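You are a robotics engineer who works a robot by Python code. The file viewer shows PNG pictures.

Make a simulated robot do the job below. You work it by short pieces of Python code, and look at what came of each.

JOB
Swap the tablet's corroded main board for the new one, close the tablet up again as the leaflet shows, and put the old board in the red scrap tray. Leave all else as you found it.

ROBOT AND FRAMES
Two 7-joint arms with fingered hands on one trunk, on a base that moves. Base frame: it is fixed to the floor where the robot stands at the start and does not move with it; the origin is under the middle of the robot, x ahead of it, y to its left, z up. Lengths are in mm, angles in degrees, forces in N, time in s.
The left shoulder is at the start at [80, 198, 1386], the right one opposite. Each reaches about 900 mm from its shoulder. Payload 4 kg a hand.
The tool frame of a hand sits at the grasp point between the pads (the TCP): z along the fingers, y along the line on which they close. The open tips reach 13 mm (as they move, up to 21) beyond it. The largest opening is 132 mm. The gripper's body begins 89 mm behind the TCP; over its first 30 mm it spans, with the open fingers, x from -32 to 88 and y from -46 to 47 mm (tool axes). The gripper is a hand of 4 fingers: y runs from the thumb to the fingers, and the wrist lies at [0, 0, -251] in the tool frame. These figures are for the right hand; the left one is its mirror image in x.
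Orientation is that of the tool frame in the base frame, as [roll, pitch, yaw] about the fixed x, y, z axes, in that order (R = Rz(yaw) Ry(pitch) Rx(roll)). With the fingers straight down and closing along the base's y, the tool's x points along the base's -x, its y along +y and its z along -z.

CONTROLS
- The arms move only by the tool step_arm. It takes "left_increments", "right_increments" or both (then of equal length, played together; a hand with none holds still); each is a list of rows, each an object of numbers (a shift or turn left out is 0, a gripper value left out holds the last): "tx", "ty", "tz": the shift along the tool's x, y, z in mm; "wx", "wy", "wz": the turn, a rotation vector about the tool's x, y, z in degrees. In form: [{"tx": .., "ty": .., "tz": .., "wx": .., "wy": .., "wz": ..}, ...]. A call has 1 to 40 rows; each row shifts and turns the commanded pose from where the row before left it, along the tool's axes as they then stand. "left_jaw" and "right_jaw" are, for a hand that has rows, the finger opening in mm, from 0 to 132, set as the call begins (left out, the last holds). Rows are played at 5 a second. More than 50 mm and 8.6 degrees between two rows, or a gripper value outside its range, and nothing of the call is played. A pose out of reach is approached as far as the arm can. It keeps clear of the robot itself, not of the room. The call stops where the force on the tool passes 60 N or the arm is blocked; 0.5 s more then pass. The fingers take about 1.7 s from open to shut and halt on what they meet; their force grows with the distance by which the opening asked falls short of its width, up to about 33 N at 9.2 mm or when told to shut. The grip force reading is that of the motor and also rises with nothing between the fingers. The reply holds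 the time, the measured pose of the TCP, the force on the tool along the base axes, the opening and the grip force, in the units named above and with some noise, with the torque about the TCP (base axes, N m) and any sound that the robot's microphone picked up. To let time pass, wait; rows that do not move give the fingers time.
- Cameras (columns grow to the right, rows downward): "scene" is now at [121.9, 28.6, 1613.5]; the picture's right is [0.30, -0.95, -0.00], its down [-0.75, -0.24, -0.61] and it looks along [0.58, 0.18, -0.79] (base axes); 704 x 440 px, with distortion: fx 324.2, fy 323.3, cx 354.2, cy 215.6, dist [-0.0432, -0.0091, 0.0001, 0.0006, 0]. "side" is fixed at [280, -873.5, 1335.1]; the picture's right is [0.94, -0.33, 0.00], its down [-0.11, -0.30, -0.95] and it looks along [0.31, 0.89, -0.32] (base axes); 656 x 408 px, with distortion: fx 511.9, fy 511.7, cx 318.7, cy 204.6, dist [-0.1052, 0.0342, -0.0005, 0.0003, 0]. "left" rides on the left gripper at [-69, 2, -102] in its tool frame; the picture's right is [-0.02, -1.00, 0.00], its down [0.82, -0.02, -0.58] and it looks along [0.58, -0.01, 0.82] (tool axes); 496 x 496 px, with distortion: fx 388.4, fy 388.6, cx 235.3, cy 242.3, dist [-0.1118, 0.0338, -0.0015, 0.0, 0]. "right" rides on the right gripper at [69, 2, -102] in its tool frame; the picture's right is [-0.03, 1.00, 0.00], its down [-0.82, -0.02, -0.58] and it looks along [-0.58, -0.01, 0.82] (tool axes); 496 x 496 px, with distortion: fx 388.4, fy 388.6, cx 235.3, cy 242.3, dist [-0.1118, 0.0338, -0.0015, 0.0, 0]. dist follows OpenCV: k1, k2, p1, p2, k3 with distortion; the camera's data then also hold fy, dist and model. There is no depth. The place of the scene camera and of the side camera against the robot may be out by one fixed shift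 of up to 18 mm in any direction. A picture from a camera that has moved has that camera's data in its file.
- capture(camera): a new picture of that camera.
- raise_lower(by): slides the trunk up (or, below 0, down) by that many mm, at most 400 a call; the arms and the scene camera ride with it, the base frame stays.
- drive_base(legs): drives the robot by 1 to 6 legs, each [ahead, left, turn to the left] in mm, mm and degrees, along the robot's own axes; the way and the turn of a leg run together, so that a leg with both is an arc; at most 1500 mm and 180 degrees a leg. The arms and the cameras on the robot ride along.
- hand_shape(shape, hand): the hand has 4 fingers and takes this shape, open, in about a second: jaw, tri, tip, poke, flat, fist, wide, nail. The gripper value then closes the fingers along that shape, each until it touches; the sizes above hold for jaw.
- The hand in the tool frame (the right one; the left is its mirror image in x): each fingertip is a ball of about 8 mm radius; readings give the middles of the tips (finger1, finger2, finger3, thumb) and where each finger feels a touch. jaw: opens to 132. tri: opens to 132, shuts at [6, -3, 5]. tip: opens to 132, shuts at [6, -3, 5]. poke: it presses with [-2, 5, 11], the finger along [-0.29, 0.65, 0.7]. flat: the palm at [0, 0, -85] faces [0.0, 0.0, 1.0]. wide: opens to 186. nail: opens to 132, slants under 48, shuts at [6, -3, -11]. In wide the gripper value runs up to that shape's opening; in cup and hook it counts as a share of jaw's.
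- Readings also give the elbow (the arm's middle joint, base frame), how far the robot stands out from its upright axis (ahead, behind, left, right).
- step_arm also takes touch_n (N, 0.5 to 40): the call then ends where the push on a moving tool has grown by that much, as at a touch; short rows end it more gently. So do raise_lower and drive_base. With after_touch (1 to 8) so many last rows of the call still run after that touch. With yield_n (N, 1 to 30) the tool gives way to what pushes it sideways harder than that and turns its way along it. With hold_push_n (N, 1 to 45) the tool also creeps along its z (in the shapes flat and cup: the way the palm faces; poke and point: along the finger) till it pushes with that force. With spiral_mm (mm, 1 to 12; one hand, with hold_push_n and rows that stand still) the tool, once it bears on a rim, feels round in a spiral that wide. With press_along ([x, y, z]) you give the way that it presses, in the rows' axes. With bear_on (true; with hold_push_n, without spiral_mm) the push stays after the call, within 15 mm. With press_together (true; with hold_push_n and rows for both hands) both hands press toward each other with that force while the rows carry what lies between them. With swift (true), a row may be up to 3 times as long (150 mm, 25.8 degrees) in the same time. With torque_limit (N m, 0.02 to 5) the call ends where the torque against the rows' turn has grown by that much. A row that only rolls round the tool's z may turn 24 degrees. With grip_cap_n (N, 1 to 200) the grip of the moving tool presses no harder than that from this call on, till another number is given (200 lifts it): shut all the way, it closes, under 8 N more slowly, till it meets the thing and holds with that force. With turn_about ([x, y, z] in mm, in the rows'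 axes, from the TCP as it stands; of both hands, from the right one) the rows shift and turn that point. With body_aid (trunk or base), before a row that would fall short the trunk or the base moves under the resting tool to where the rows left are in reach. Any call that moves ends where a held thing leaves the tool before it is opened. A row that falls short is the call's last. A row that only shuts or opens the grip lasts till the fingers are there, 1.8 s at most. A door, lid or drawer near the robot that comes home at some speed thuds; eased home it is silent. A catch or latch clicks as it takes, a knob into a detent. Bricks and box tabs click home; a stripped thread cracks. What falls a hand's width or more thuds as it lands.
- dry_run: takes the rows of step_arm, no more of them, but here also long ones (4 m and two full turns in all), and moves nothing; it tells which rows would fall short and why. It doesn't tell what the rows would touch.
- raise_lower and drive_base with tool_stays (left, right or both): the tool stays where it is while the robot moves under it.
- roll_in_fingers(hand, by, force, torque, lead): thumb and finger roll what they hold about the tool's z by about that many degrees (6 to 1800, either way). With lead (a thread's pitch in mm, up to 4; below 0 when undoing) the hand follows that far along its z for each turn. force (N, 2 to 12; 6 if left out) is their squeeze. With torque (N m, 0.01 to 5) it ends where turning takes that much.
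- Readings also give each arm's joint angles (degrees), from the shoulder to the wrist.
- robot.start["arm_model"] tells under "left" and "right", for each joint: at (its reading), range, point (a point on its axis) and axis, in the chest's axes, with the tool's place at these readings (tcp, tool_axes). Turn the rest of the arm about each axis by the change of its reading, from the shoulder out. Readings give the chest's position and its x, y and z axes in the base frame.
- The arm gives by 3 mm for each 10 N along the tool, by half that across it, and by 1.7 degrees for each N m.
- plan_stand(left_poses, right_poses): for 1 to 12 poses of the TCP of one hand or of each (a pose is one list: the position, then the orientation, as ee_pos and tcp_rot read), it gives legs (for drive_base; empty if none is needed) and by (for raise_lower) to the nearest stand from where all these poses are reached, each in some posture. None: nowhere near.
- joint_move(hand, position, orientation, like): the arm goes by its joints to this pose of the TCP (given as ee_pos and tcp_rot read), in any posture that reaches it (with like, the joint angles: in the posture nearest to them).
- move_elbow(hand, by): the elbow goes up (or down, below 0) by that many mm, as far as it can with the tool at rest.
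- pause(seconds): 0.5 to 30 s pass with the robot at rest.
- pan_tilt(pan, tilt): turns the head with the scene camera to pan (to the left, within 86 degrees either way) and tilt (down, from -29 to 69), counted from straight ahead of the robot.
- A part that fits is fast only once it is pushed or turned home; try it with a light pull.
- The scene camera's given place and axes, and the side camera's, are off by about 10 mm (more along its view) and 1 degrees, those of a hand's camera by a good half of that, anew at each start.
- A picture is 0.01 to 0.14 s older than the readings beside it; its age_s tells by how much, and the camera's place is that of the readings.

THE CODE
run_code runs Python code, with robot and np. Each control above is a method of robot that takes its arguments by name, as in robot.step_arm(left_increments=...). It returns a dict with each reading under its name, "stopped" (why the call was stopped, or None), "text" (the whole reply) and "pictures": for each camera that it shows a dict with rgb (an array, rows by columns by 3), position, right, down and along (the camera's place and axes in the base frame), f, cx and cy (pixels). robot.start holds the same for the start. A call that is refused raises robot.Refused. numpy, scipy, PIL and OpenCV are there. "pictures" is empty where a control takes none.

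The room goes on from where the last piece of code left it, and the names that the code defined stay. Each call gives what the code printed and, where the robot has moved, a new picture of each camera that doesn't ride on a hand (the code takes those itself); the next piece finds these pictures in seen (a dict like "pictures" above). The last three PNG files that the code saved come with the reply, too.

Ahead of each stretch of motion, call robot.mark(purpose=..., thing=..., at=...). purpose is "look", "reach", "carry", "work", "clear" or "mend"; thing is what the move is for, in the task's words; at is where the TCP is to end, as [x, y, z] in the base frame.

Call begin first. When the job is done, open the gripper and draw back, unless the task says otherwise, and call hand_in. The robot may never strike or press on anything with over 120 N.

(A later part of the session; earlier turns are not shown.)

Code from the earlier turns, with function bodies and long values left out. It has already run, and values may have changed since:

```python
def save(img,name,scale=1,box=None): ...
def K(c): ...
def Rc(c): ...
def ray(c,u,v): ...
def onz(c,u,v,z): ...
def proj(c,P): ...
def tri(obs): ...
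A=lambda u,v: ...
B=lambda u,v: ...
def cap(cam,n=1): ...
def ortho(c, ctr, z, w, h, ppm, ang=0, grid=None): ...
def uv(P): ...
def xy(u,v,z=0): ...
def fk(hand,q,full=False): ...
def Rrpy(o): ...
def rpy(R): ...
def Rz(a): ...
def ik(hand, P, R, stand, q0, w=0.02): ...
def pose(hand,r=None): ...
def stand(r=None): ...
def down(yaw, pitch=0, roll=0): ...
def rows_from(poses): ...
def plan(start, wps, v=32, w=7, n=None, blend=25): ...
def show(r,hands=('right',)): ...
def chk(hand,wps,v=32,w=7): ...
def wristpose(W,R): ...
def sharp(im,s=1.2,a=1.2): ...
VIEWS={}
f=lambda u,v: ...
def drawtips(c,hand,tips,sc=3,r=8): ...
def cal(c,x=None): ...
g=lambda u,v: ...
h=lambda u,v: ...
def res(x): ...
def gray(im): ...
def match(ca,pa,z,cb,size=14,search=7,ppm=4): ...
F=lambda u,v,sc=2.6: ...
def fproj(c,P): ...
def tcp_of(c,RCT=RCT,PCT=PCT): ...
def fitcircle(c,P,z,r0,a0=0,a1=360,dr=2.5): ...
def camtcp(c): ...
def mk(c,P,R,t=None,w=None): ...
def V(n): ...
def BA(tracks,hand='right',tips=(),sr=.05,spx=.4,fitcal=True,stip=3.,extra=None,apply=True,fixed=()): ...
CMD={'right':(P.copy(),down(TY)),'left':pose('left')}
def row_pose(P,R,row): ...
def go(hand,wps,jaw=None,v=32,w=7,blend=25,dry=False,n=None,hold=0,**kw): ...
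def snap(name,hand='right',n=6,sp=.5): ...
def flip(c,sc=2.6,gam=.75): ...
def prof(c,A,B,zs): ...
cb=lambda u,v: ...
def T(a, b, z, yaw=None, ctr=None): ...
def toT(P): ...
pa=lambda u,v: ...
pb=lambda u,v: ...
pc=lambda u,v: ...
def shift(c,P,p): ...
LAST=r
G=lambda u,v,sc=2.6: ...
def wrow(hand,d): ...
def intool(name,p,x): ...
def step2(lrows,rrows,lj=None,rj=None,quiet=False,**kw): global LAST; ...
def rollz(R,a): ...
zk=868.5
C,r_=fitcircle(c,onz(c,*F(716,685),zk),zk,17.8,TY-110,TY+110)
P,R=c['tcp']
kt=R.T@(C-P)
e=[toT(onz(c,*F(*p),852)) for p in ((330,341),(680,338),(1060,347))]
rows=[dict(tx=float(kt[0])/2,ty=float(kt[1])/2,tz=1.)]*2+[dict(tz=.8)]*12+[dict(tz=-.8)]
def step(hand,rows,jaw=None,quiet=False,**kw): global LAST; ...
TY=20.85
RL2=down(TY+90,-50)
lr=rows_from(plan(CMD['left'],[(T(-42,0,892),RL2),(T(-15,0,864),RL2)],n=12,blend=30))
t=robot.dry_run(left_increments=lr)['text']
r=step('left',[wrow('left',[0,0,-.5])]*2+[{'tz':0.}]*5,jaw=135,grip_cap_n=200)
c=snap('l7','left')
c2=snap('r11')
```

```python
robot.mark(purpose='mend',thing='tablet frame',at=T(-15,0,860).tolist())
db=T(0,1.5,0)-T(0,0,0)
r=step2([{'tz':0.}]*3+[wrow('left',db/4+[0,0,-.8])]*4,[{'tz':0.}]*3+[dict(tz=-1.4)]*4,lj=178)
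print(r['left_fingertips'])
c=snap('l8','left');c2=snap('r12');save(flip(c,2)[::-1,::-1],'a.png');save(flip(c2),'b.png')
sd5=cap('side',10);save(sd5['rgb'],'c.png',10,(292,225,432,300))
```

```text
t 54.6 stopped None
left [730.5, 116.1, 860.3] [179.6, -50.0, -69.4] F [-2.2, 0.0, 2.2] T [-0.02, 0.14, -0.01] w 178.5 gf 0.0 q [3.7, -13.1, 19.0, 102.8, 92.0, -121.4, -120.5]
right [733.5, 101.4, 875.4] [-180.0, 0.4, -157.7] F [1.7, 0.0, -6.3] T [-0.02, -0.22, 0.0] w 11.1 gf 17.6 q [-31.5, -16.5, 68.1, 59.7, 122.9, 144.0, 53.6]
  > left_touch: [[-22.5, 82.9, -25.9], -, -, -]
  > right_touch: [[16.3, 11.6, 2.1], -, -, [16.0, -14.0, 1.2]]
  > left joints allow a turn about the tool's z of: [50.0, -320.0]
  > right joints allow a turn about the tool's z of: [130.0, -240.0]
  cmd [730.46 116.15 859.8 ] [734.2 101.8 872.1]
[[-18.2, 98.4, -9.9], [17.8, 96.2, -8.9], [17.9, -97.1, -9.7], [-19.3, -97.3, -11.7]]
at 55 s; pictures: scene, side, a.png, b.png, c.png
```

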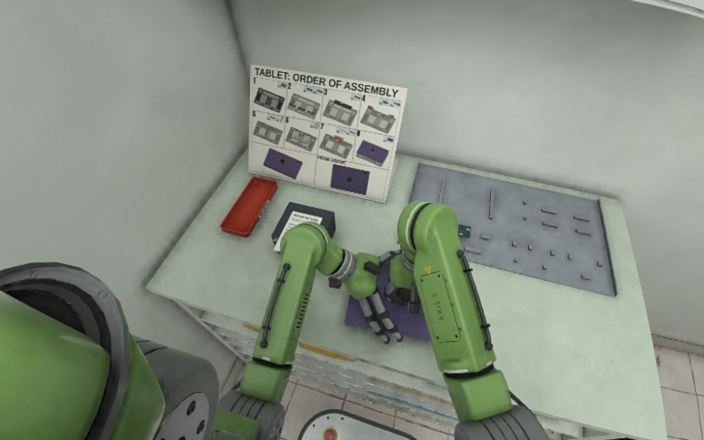

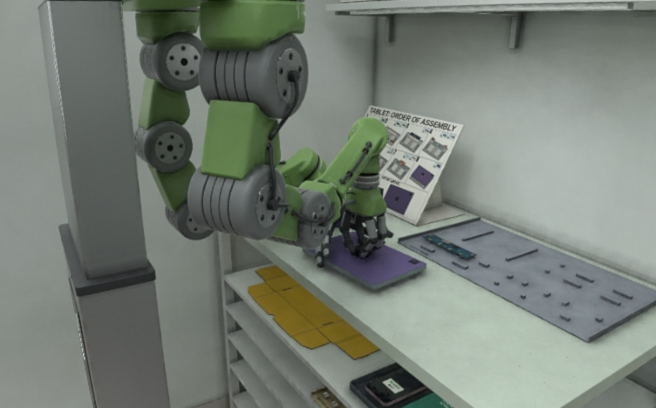

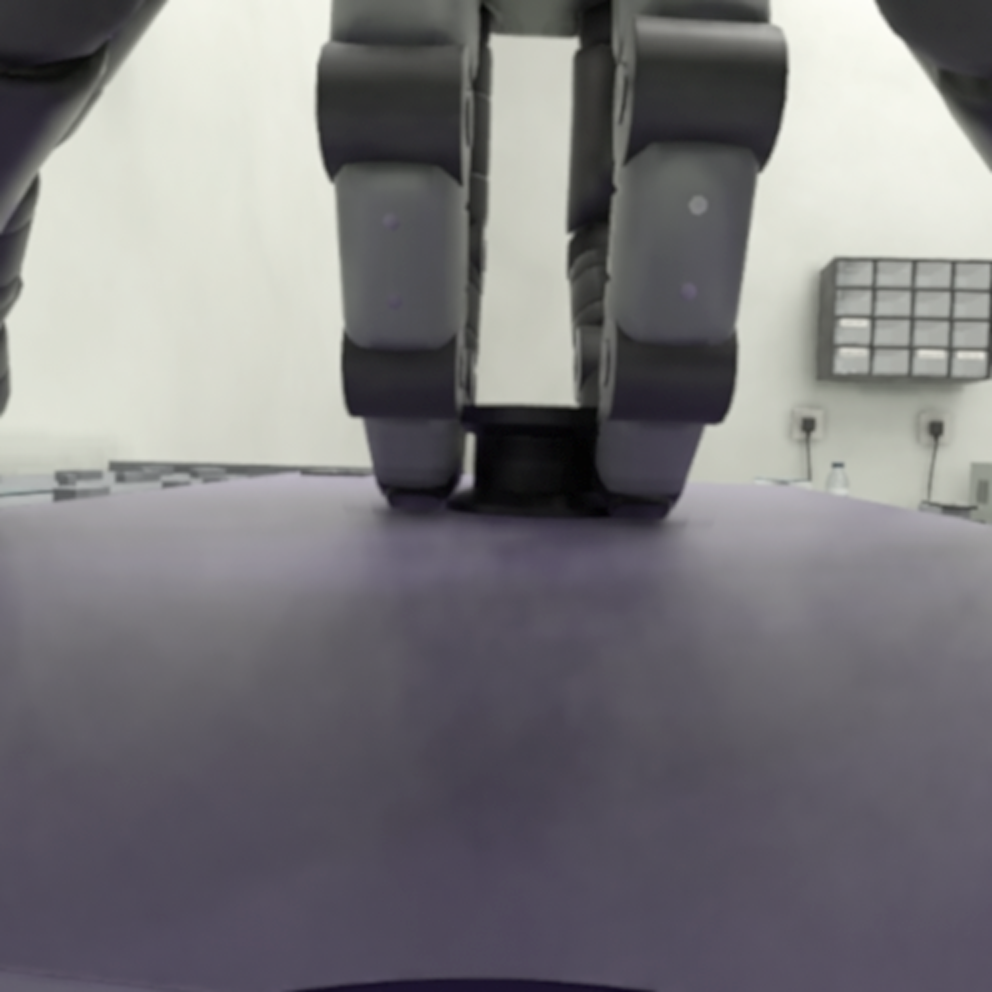

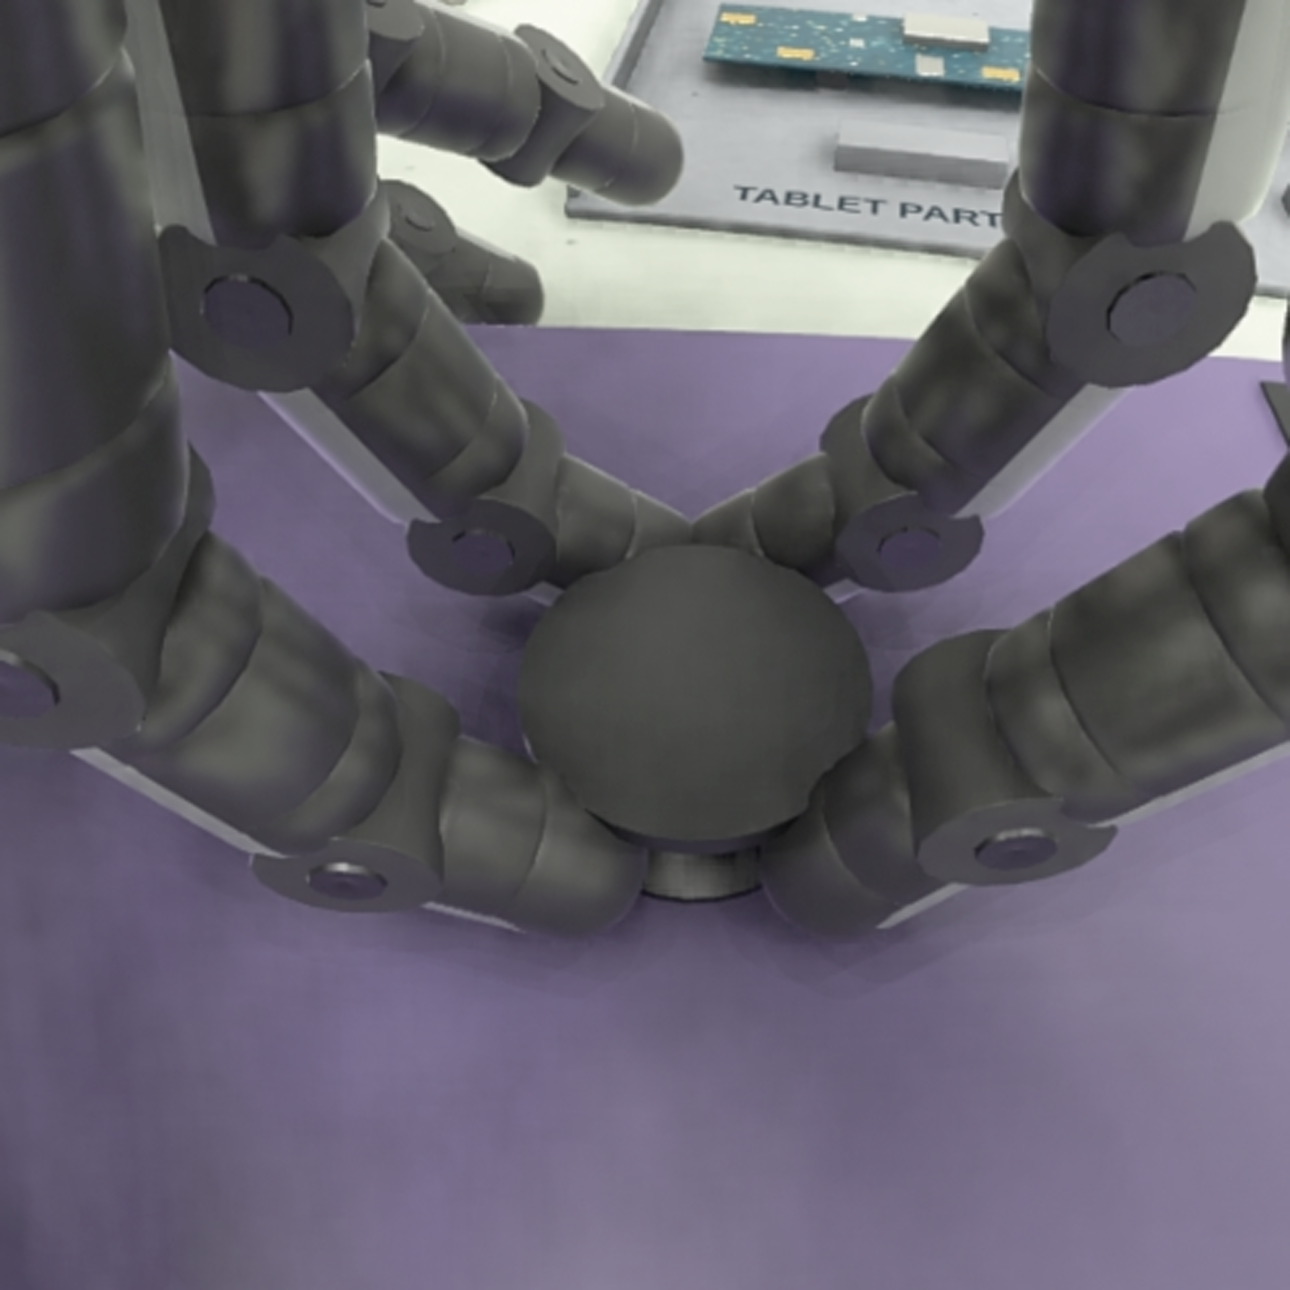

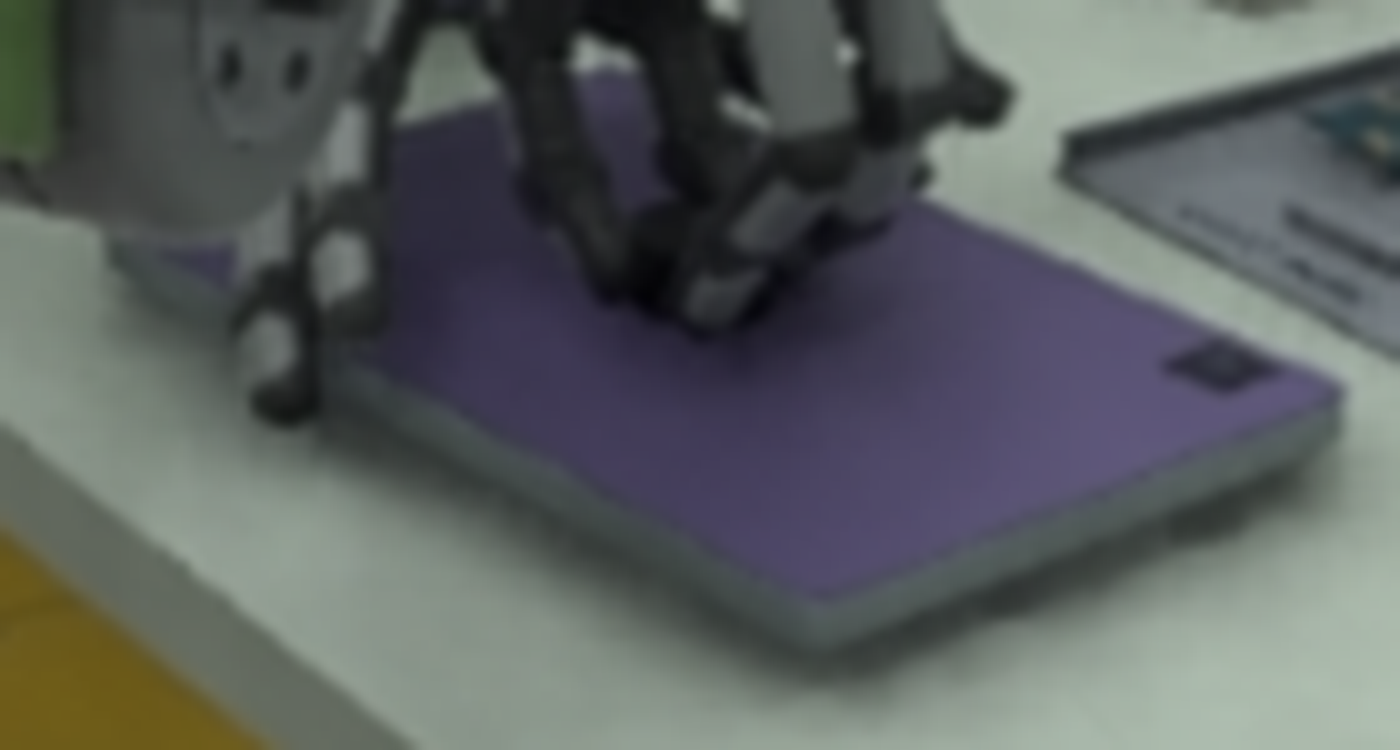

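```python
robot.mark(purpose='work',thing='tablet frame and back cover',at=[734.2,101.8,872])
r=step('right',[dict(tz=1.)]*3+[{'tz':0.}])
r=step('left',[wrow('left',(T(0,1.5,0)-T(0,0,0))/2)]*2+[{'tz':0.}]*4,jaw=150,grip_cap_n=20);show(r);print(r['left_fingertips'],r['right_fingertips'])
c=snap('l8','left');c2=snap('r12');save(np.hstack([flip(c,1.5)[::-1,::-1],flip(c2,1.5)]),'a.png')
sd5=cap('side',10);save(sd5['rgb'],'c.png',10,(292,225,432,300))
```

```text
t 56.2 stopped None
right [734.0, 101.6, 871.1] [179.9, 0.1, -157.7] F [0.4, 0.6, -5.4] T [-0.02, -0.04, 0.05] w 11.1 gf 18.0 q [-31.4, -16.2, 67.2, 59.9, 123.5, 143.4, 54.1]
  > right_touch: [[17.3, 12.4, 4.3], -, -, [16.0, -12.9, 0.9]]
  > right joints allow a turn about the tool's z of: [130.0, -240.0]
  cmd [734.2 101.8 869.1] reading-cmd [-0.2 -0.2  2. ]
t 58.5 stopped None
left [732.4, 115.8, 860.4] [179.9, -49.9, -69.6] F [-1.6, 1.0, 3.5] T [0.05, 0.07, -0.02] w 151.0 gf 2.2 q [3.8, -12.8, 19.0, 102.6, 92.0, -121.4, -120.7]
  > left_mean force: [-0.71, 1.42, 2.85]
  > left_touch: [[-20.7, 85.2, -16.4], -, -, [-20.2, -77.5, -12.5]]
  > right_mean force: [0.79, -1.39, -8.16]
  > right_touch: [[15.8, 12.3, 1.9], -, -, [17.3, -12.8, 2.9]]
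  > left joints allow a turn about the tool's z of: [50.0, -320.0]
  cmd [731.86 116.69 859.8 ] reading-cmd [ 0.54 -0.89  0.6 ]
t 58.5 stopped None
right [734.0, 102.7, 870.2] [-179.9, 0.1, -157.8] F [1.2, -0.8, -7.9] T [-0.07, -0.1, 0.02] w 11.2 gf 18.3 q [-31.5, -16.1, 67.0, 59.8, 123.4, 143.2, 54.2]
  > left_mean force: [-0.71, 1.42, 2.85]
  > left_touch: [[-20.7, 85.2, -16.4], -, -, [-20.2, -77.5, -12.5]]
  > right_mean force: [0.79, -1.39, -8.16]
  > right_touch: [[15.8, 12.3, 1.9], -, -, [17.3, -12.8, 2.9]]
  > left joints allow a turn about the tool's z of: [50.0, -320.0]
[[-17.8, 93.9, -8.6], [17.4, 77.6, 3.3], [18.0, -76.6, 2.9], [-17.5, -84.3, -1.5]] [[17.6, 13.3, 4.1], [-18.0, 3.9, 3.5], [-17.7, -6.0, 4.4], [18.6, -13.9, 4.5]]
at 59 s; pictures: scene, side, a.png, c.png
```

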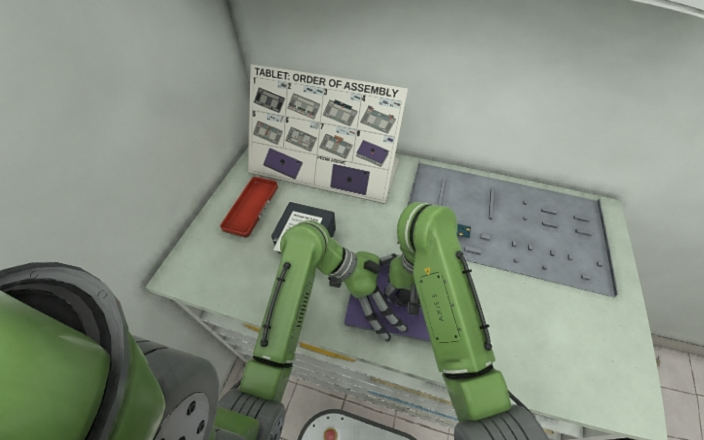

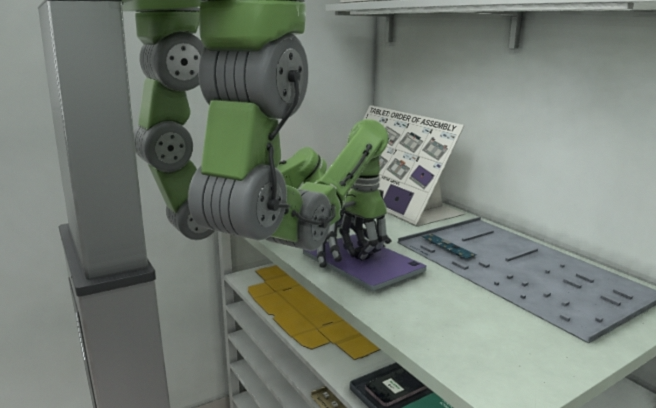

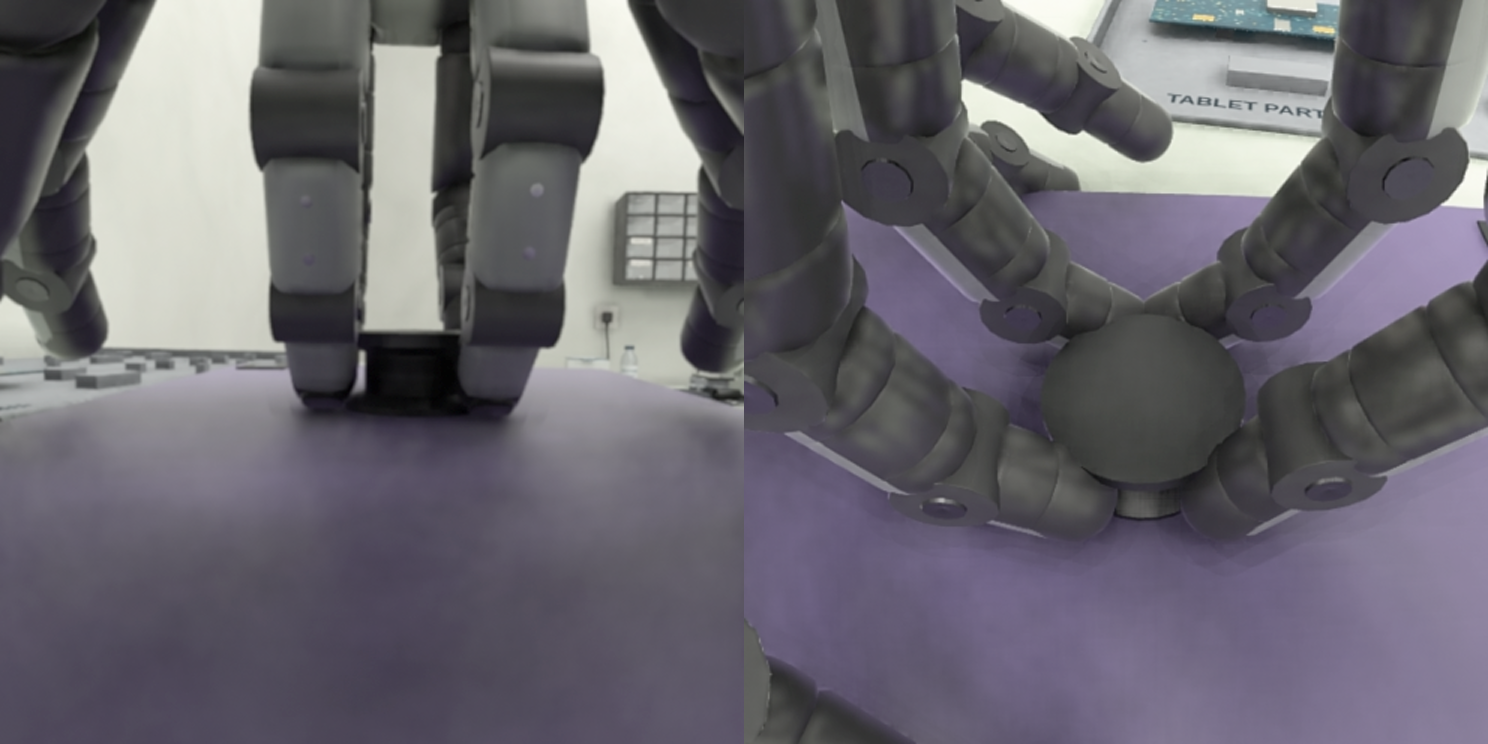

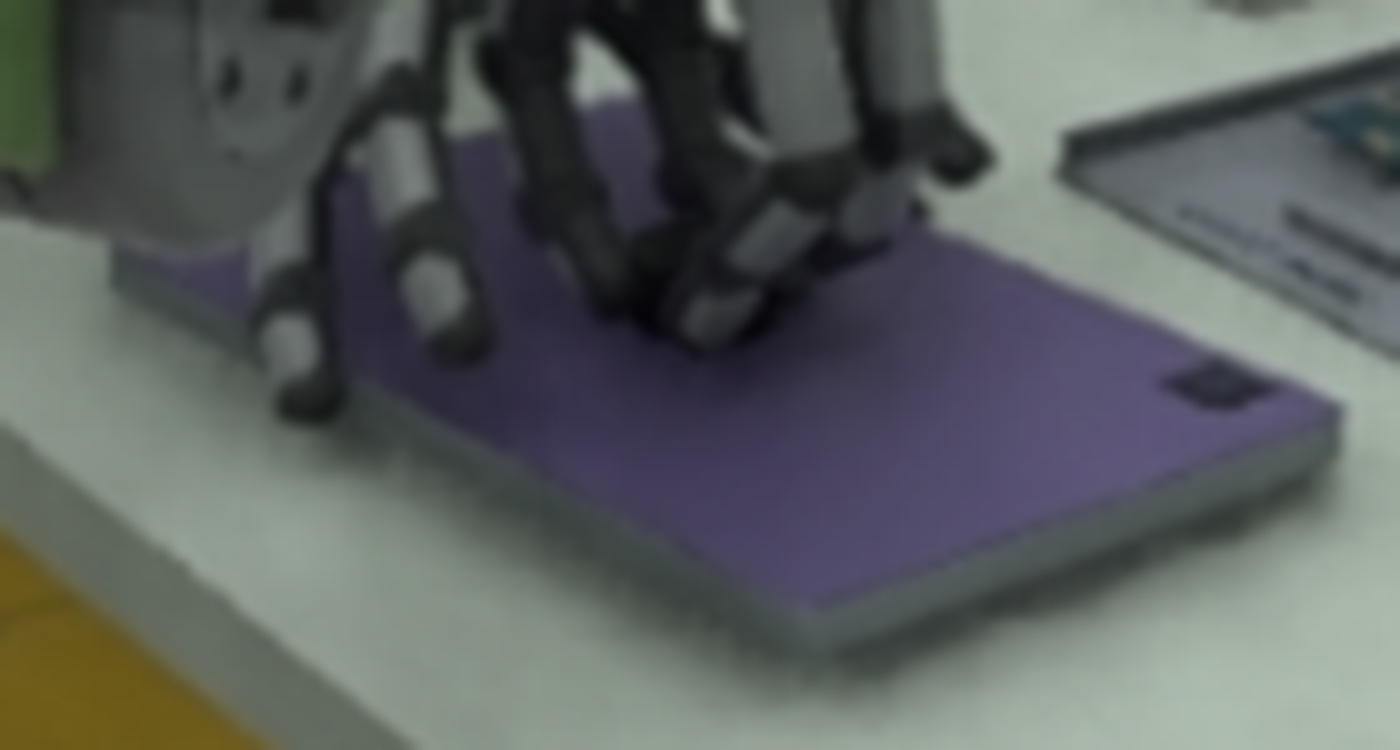

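```python
r=step('left',[{'tz':0.}]*5,jaw=134,grip_cap_n=20);show(r);print(r['left_fingertips'],r['right_fingertips'])
c=snap('l8','left');c2=snap('r12');save(np.hstack([flip(c,1.5)[::-1,::-1],flip(c2,1.5)]),'a.png')
sd5=cap('side',10);save(sd5['rgb'],'c.png',10,(292,225,432,300))
```

```text
t 60.2 stopped None
left [732.3, 116.0, 860.8] [-179.7, -49.7, -69.9] F [-0.5, -0.2, 4.5] T [0.09, 0.13, -0.05] w 140.8 gf 6.2 q [3.7, -12.9, 19.0, 102.8, 91.8, -121.4, -120.7]
  > left_mean force: [-1.09, 1.15, 5.51]
  > left_touch: [[-21.0, 85.4, -13.1], -, -, [-20.1, -76.5, -10.9]]
  > right_mean force: [1.05, -1.06, -9.75]
  > right_touch: [[16.5, 11.9, 2.1], -, -, [16.9, -12.6, 1.9]]
  > left joints allow a turn about the tool's z of: [50.0, -320.0]
  cmd [731.86 116.69 859.8 ] reading-cmd [ 0.44 -0.69  1.  ]
t 60.2 stopped None
right [734.1, 102.9, 869.8] [-179.9, 0.2, -157.8] F [1.3, -0.2, -9.4] T [-0.09, -0.13, 0.01] w 11.2 gf 18.2 q [-31.5, -16.1, 66.9, 60.0, 123.6, 143.0, 54.3]
  > left_mean force: [-1.09, 1.15, 5.51]
  > left_touch: [[-21.0, 85.4, -13.1], -, -, [-20.1, -76.5, -10.9]]
  > right_mean force: [1.05, -1.06, -9.75]
  > right_touch: [[16.5, 11.9, 2.1], -, -, [16.9, -12.6, 1.9]]
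  > left joints allow a turn about the tool's z of: [50.0, -320.0]
[[-18.1, 93.6, -6.6], [17.9, 74.4, 3.9], [18.1, -73.5, 4.7], [-17.5, -84.3, -1.5]] [[17.6, 13.3, 4.1], [-18.0, 3.9, 3.5], [-17.7, -6.0, 4.4], [18.6, -13.9, 4.5]]
at 60 s; pictures: scene, side, a.png, c.png
```

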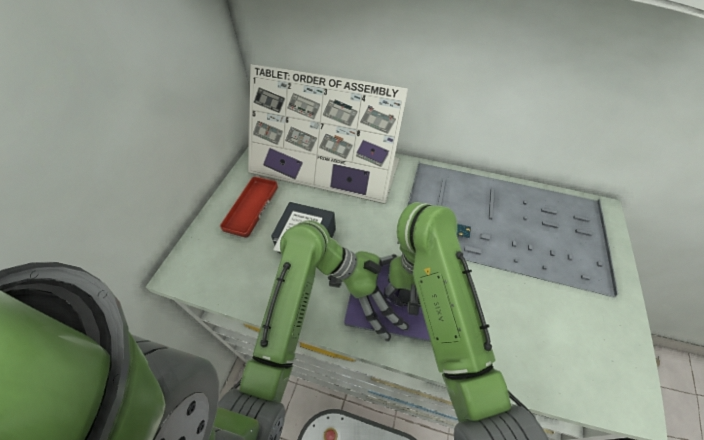

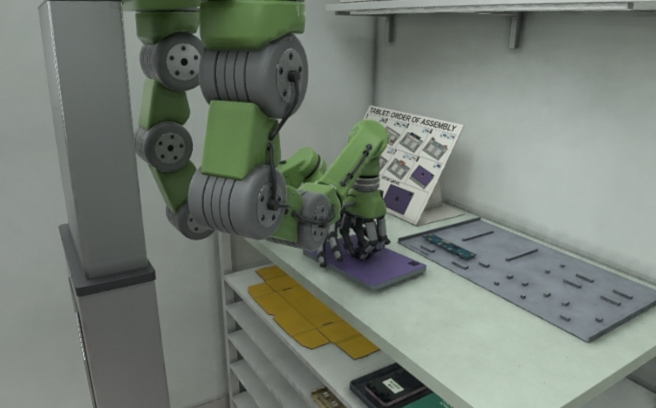

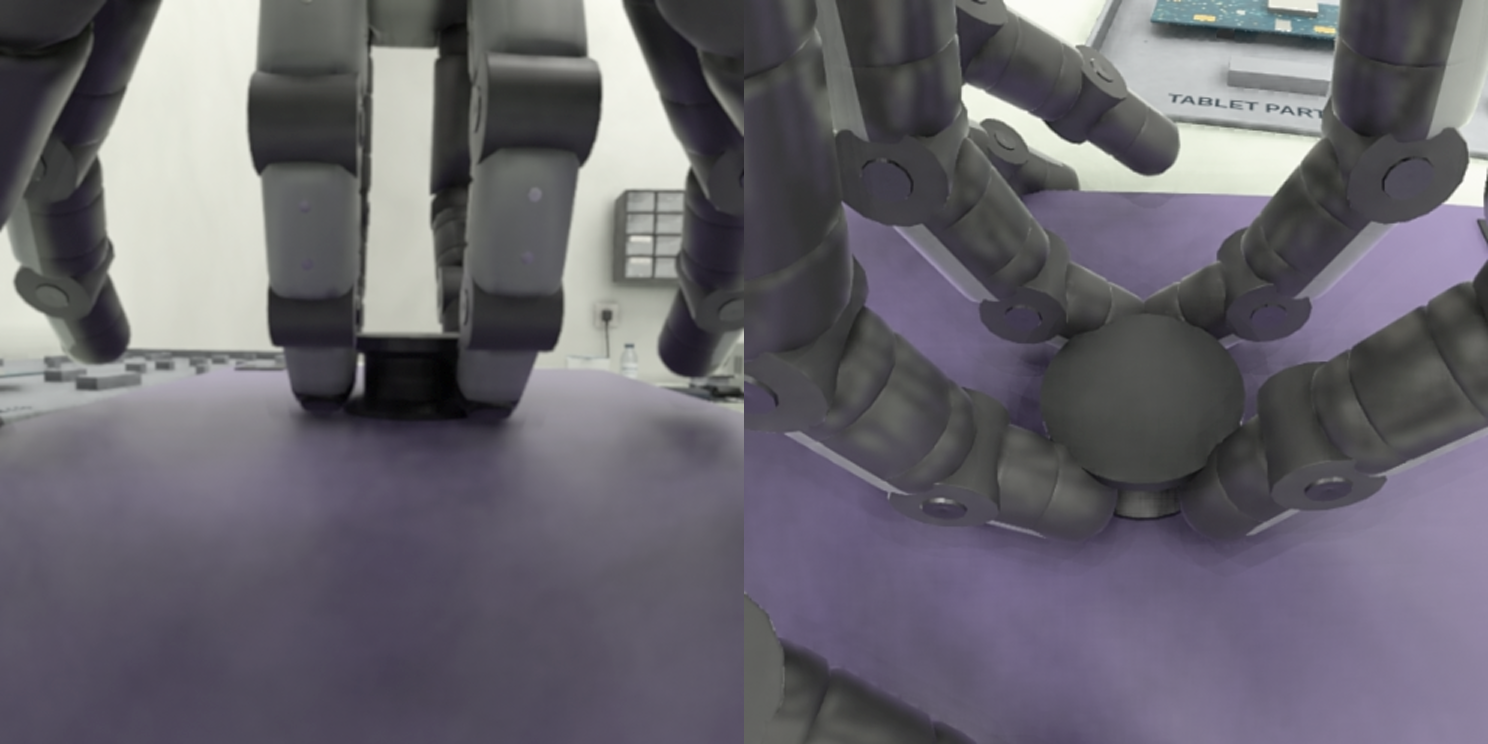

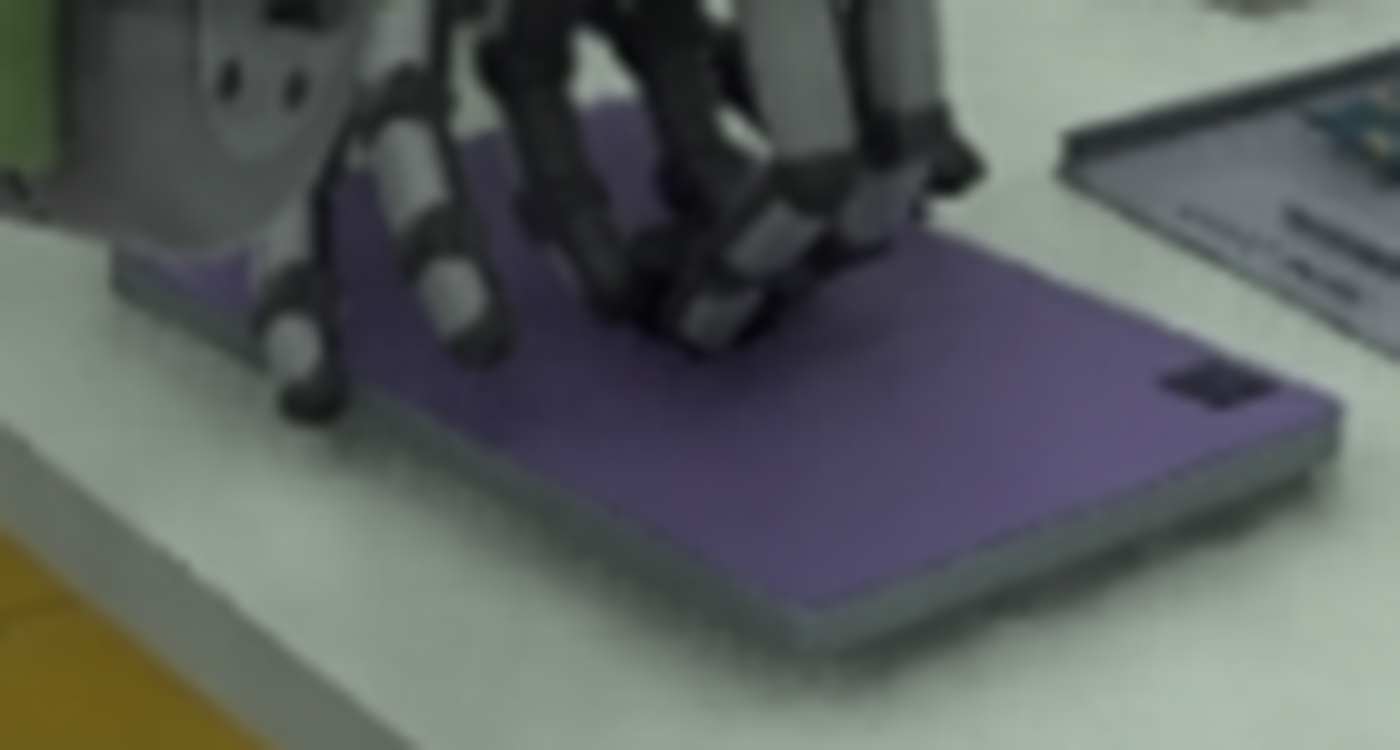

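```python
r=step('left',[{'tz':0.}]*4,jaw=112,grip_cap_n=20);show(r);print(r['left_fingertips'],r['right_fingertips'])
c=snap('l8','left');c2=snap('r12');save(np.hstack([flip(c,1.5)[::-1,::-1],flip(c2,1.5)]),'a.png')
sd5=cap('side',10);save(sd5['rgb'],'c.png',10,(292,225,432,300))
```

```text
t 61.5 stopped None
left [732.3, 117.3, 863.3] [-179.4, -49.6, -70.0] F [-1.5, 0.5, 8.0] T [0.19, 0.02, 0.01] w 129.5 gf 19.2 q [3.7, -13.0, 19.2, 103.0, 91.6, -121.3, -120.6]
  > left_mean force: [-1.68, 0.71, 7.87]
  > left_touch: [[-19.6, 86.1, -10.7], -, -, [-19.3, -77.1, -8.2]]
  > right_mean force: [1.2, -0.57, -11.01]
  > right_touch: [[15.6, 12.2, 2.1], -, -, [16.4, -12.4, 0.6]]
  > left joints allow a turn about the tool's z of: [50.0, -320.0]
  cmd [731.86 116.69 859.8 ] reading-cmd [0.44 0.61 3.5 ]
t 61.5 stopped None
right [733.8, 100.9, 869.1] [180.0, 0.2, -157.8] F [2.7, -0.5, -11.4] T [-0.02, -0.13, 0.06] w 11.2 gf 17.9 q [-31.4, -16.1, 66.7, 60.1, 123.8, 142.9, 54.4]
  > left_mean force: [-1.68, 0.71, 7.87]
  > left_touch: [[-19.6, 86.1, -10.7], -, -, [-19.3, -77.1, -8.2]]
  > right_mean force: [1.2, -0.57, -11.01]
  > right_touch: [[15.6, 12.2, 2.1], -, -, [16.4, -12.4, 0.6]]
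  > left joints allow a turn about the tool's z of: [50.0, -320.0]
[[-17.6, 91.6, -7.5], [18.1, 58.3, 9.2], [18.1, -57.6, 9.3], [-17.8, -83.9, 0.2]] [[18.0, 11.3, 4.0], [-18.0, 3.9, 3.5], [-17.7, -6.0, 4.4], [18.6, -13.9, 4.5]]
at 62 s; pictures: scene, side, a.png, c.png
```

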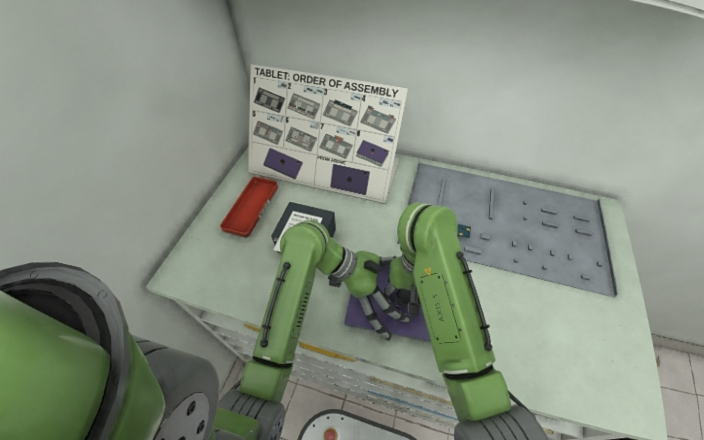

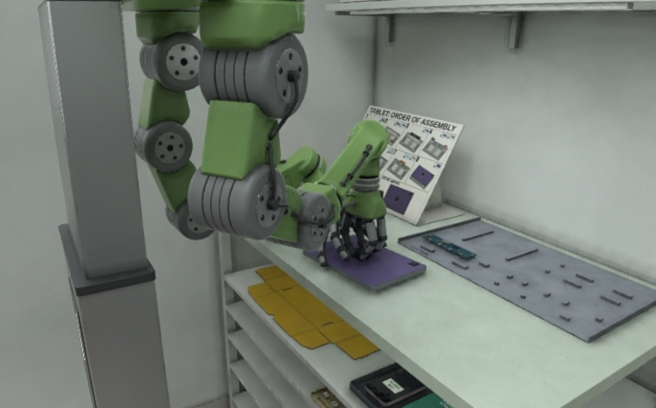

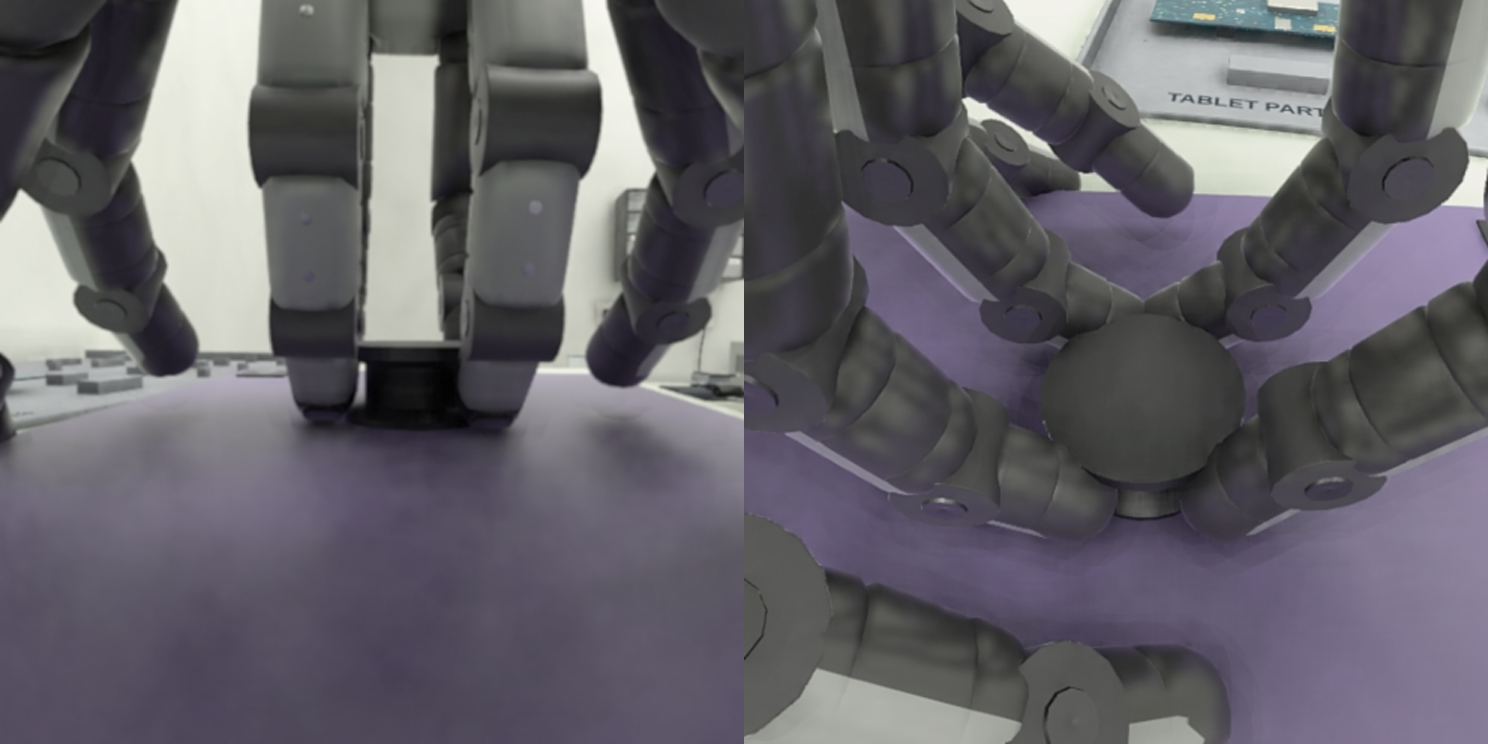

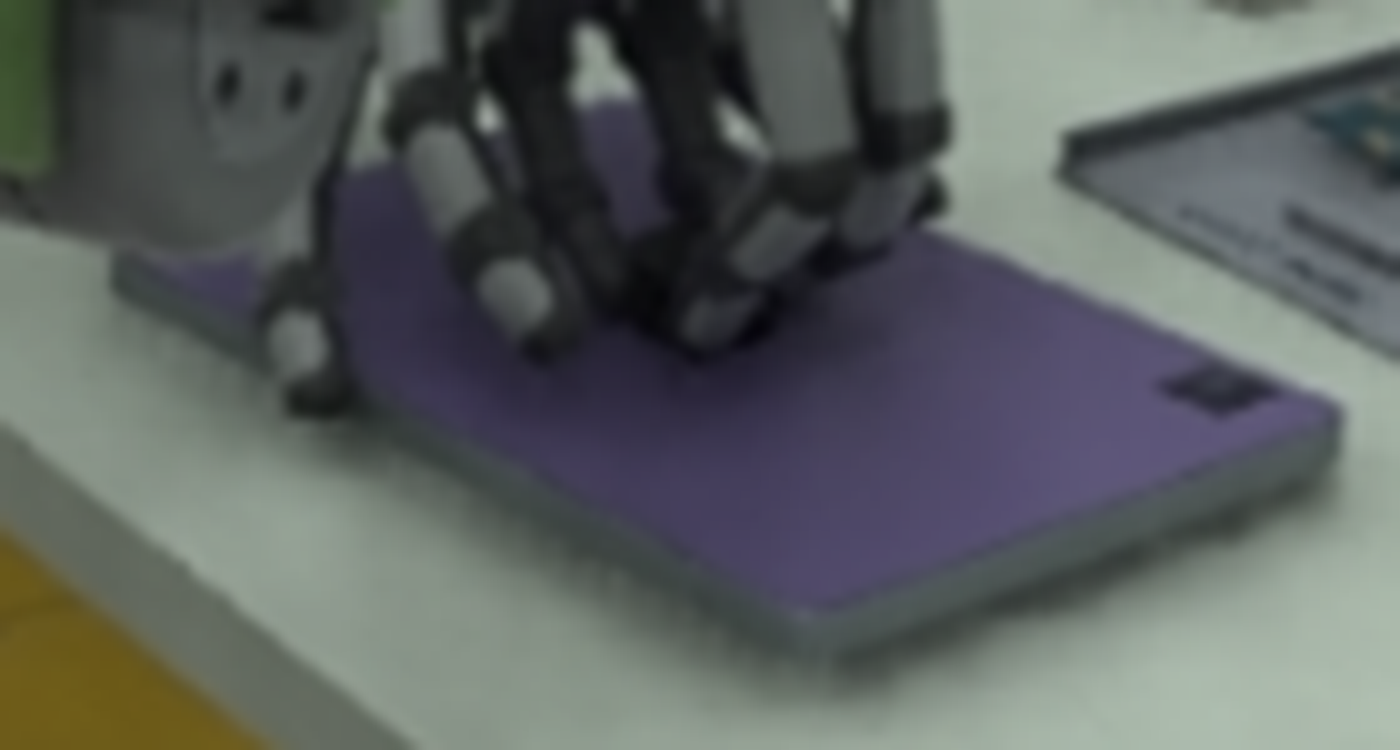

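```python
for k in range(2):
    r=step2([wrow('left',[0,0,-.4])]*3+[{'tz':0.}]*2,[dict(tz=-.8)]*3);print(r['left_fingertips'],r['right_fingertips'])
    if 'sound' in r['text'].lower() or r['right_mean force'][2]>-9 or r['stopped']: break
c=snap('l8','left');c2=snap('r12');save(np.hstack([flip(c,1.5)[::-1,::-1],flip(c2,1.5)]),'a.png')
sd5=cap('side',10);save(sd5['rgb'],'c.png',10,(292,225,432,300))
```

```text
t 63.0 stopped None
left [732.0, 116.5, 864.5] [-179.2, -49.8, -70.2] F [-2.9, 0.3, 12.6] T [0.29, -0.04, 0.05] w 95.3 gf 10.5 q [3.7, -13.0, 19.3, 103.1, 91.9, -121.5, -120.4]
right [735.2, 101.6, 869.6] [-179.9, 0.2, -157.7] F [2.1, -0.4, -15.5] T [0.01, -0.16, 0.06] w 11.1 gf 18.6 q [-31.5, -16.2, 66.9, 60.0, 123.5, 143.0, 54.2]
  > left_mean force: [-2.6, -0.32, 11.86]
  > left_touch: [[-20.2, 85.6, -10.0], -, -, [-18.8, -75.6, -5.7]]
  > right_mean force: [2.19, 0.78, -14.71]
  > right_touch: [[16.0, 12.0, 1.2], -, -, [16.4, -12.2, 1.2]]
  > left joints allow a turn about the tool's z of: [50.0, -320.0]
  > right joints allow a turn about the tool's z of: [130.0, -240.0]
  cmd [731.86 116.69 858.6 ] [734.2 101.8 871.5]
[[-18.6, 90.8, -7.0], [18.6, 37.8, 10.1], [17.7, -35.9, 9.6], [-18.4, -83.0, 0.4]] [[18.1, 13.2, 3.6], [-18.0, 3.9, 3.5], [-17.7, -6.0, 4.4], [18.6, -13.9, 4.5]]
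t 64.5 stopped None
left [732.6, 116.2, 863.9] [-179.0, -49.7, -70.4] F [-2.7, 0.4, 14.2] T [0.29, 0.07, 0.01] w 128.9 gf 20.0 q [3.6, -13.0, 19.2, 103.1, 91.6, -121.2, -120.7]
right [734.7, 101.5, 871.7] [-179.9, 0.2, -157.7] F [2.0, 1.0, -16.9] T [-0.07, -0.23, 0.09] w 11.1 gf 18.5 q [-31.5, -16.2, 67.2, 59.9, 123.3, 143.3, 54.0]
  > left_mean force: [-3.13, -0.37, 14.99]
  > left_touch: [[-20.5, 84.5, -12.1], -, -, [-18.2, -76.9, -8.8]]
  > right_mean force: [2.83, 0.05, -16.85]
  > right_touch: [[15.5, 11.8, -0.1], -, -, [16.7, -11.8, 2.5]]
  > left joints allow a turn about the tool's z of: [50.0, -320.0]
  > right joints allow a turn about the tool's z of: [130.0, -240.0]
  cmd [731.86 116.69 857.4 ] [734.2 101.8 873.9]
[[-18.5, 92.0, -5.8], [17.6, 52.6, 8.9], [18.4, -52.1, 10.8], [-18.9, -83.1, -0.1]] [[17.9, 13.0, 4.7], [-18.0, 3.9, 3.5], [-17.7, -6.0, 4.4], [18.6, -13.9, 4.5]]
at 65 s; pictures: scene, side, a.png, c.png
```

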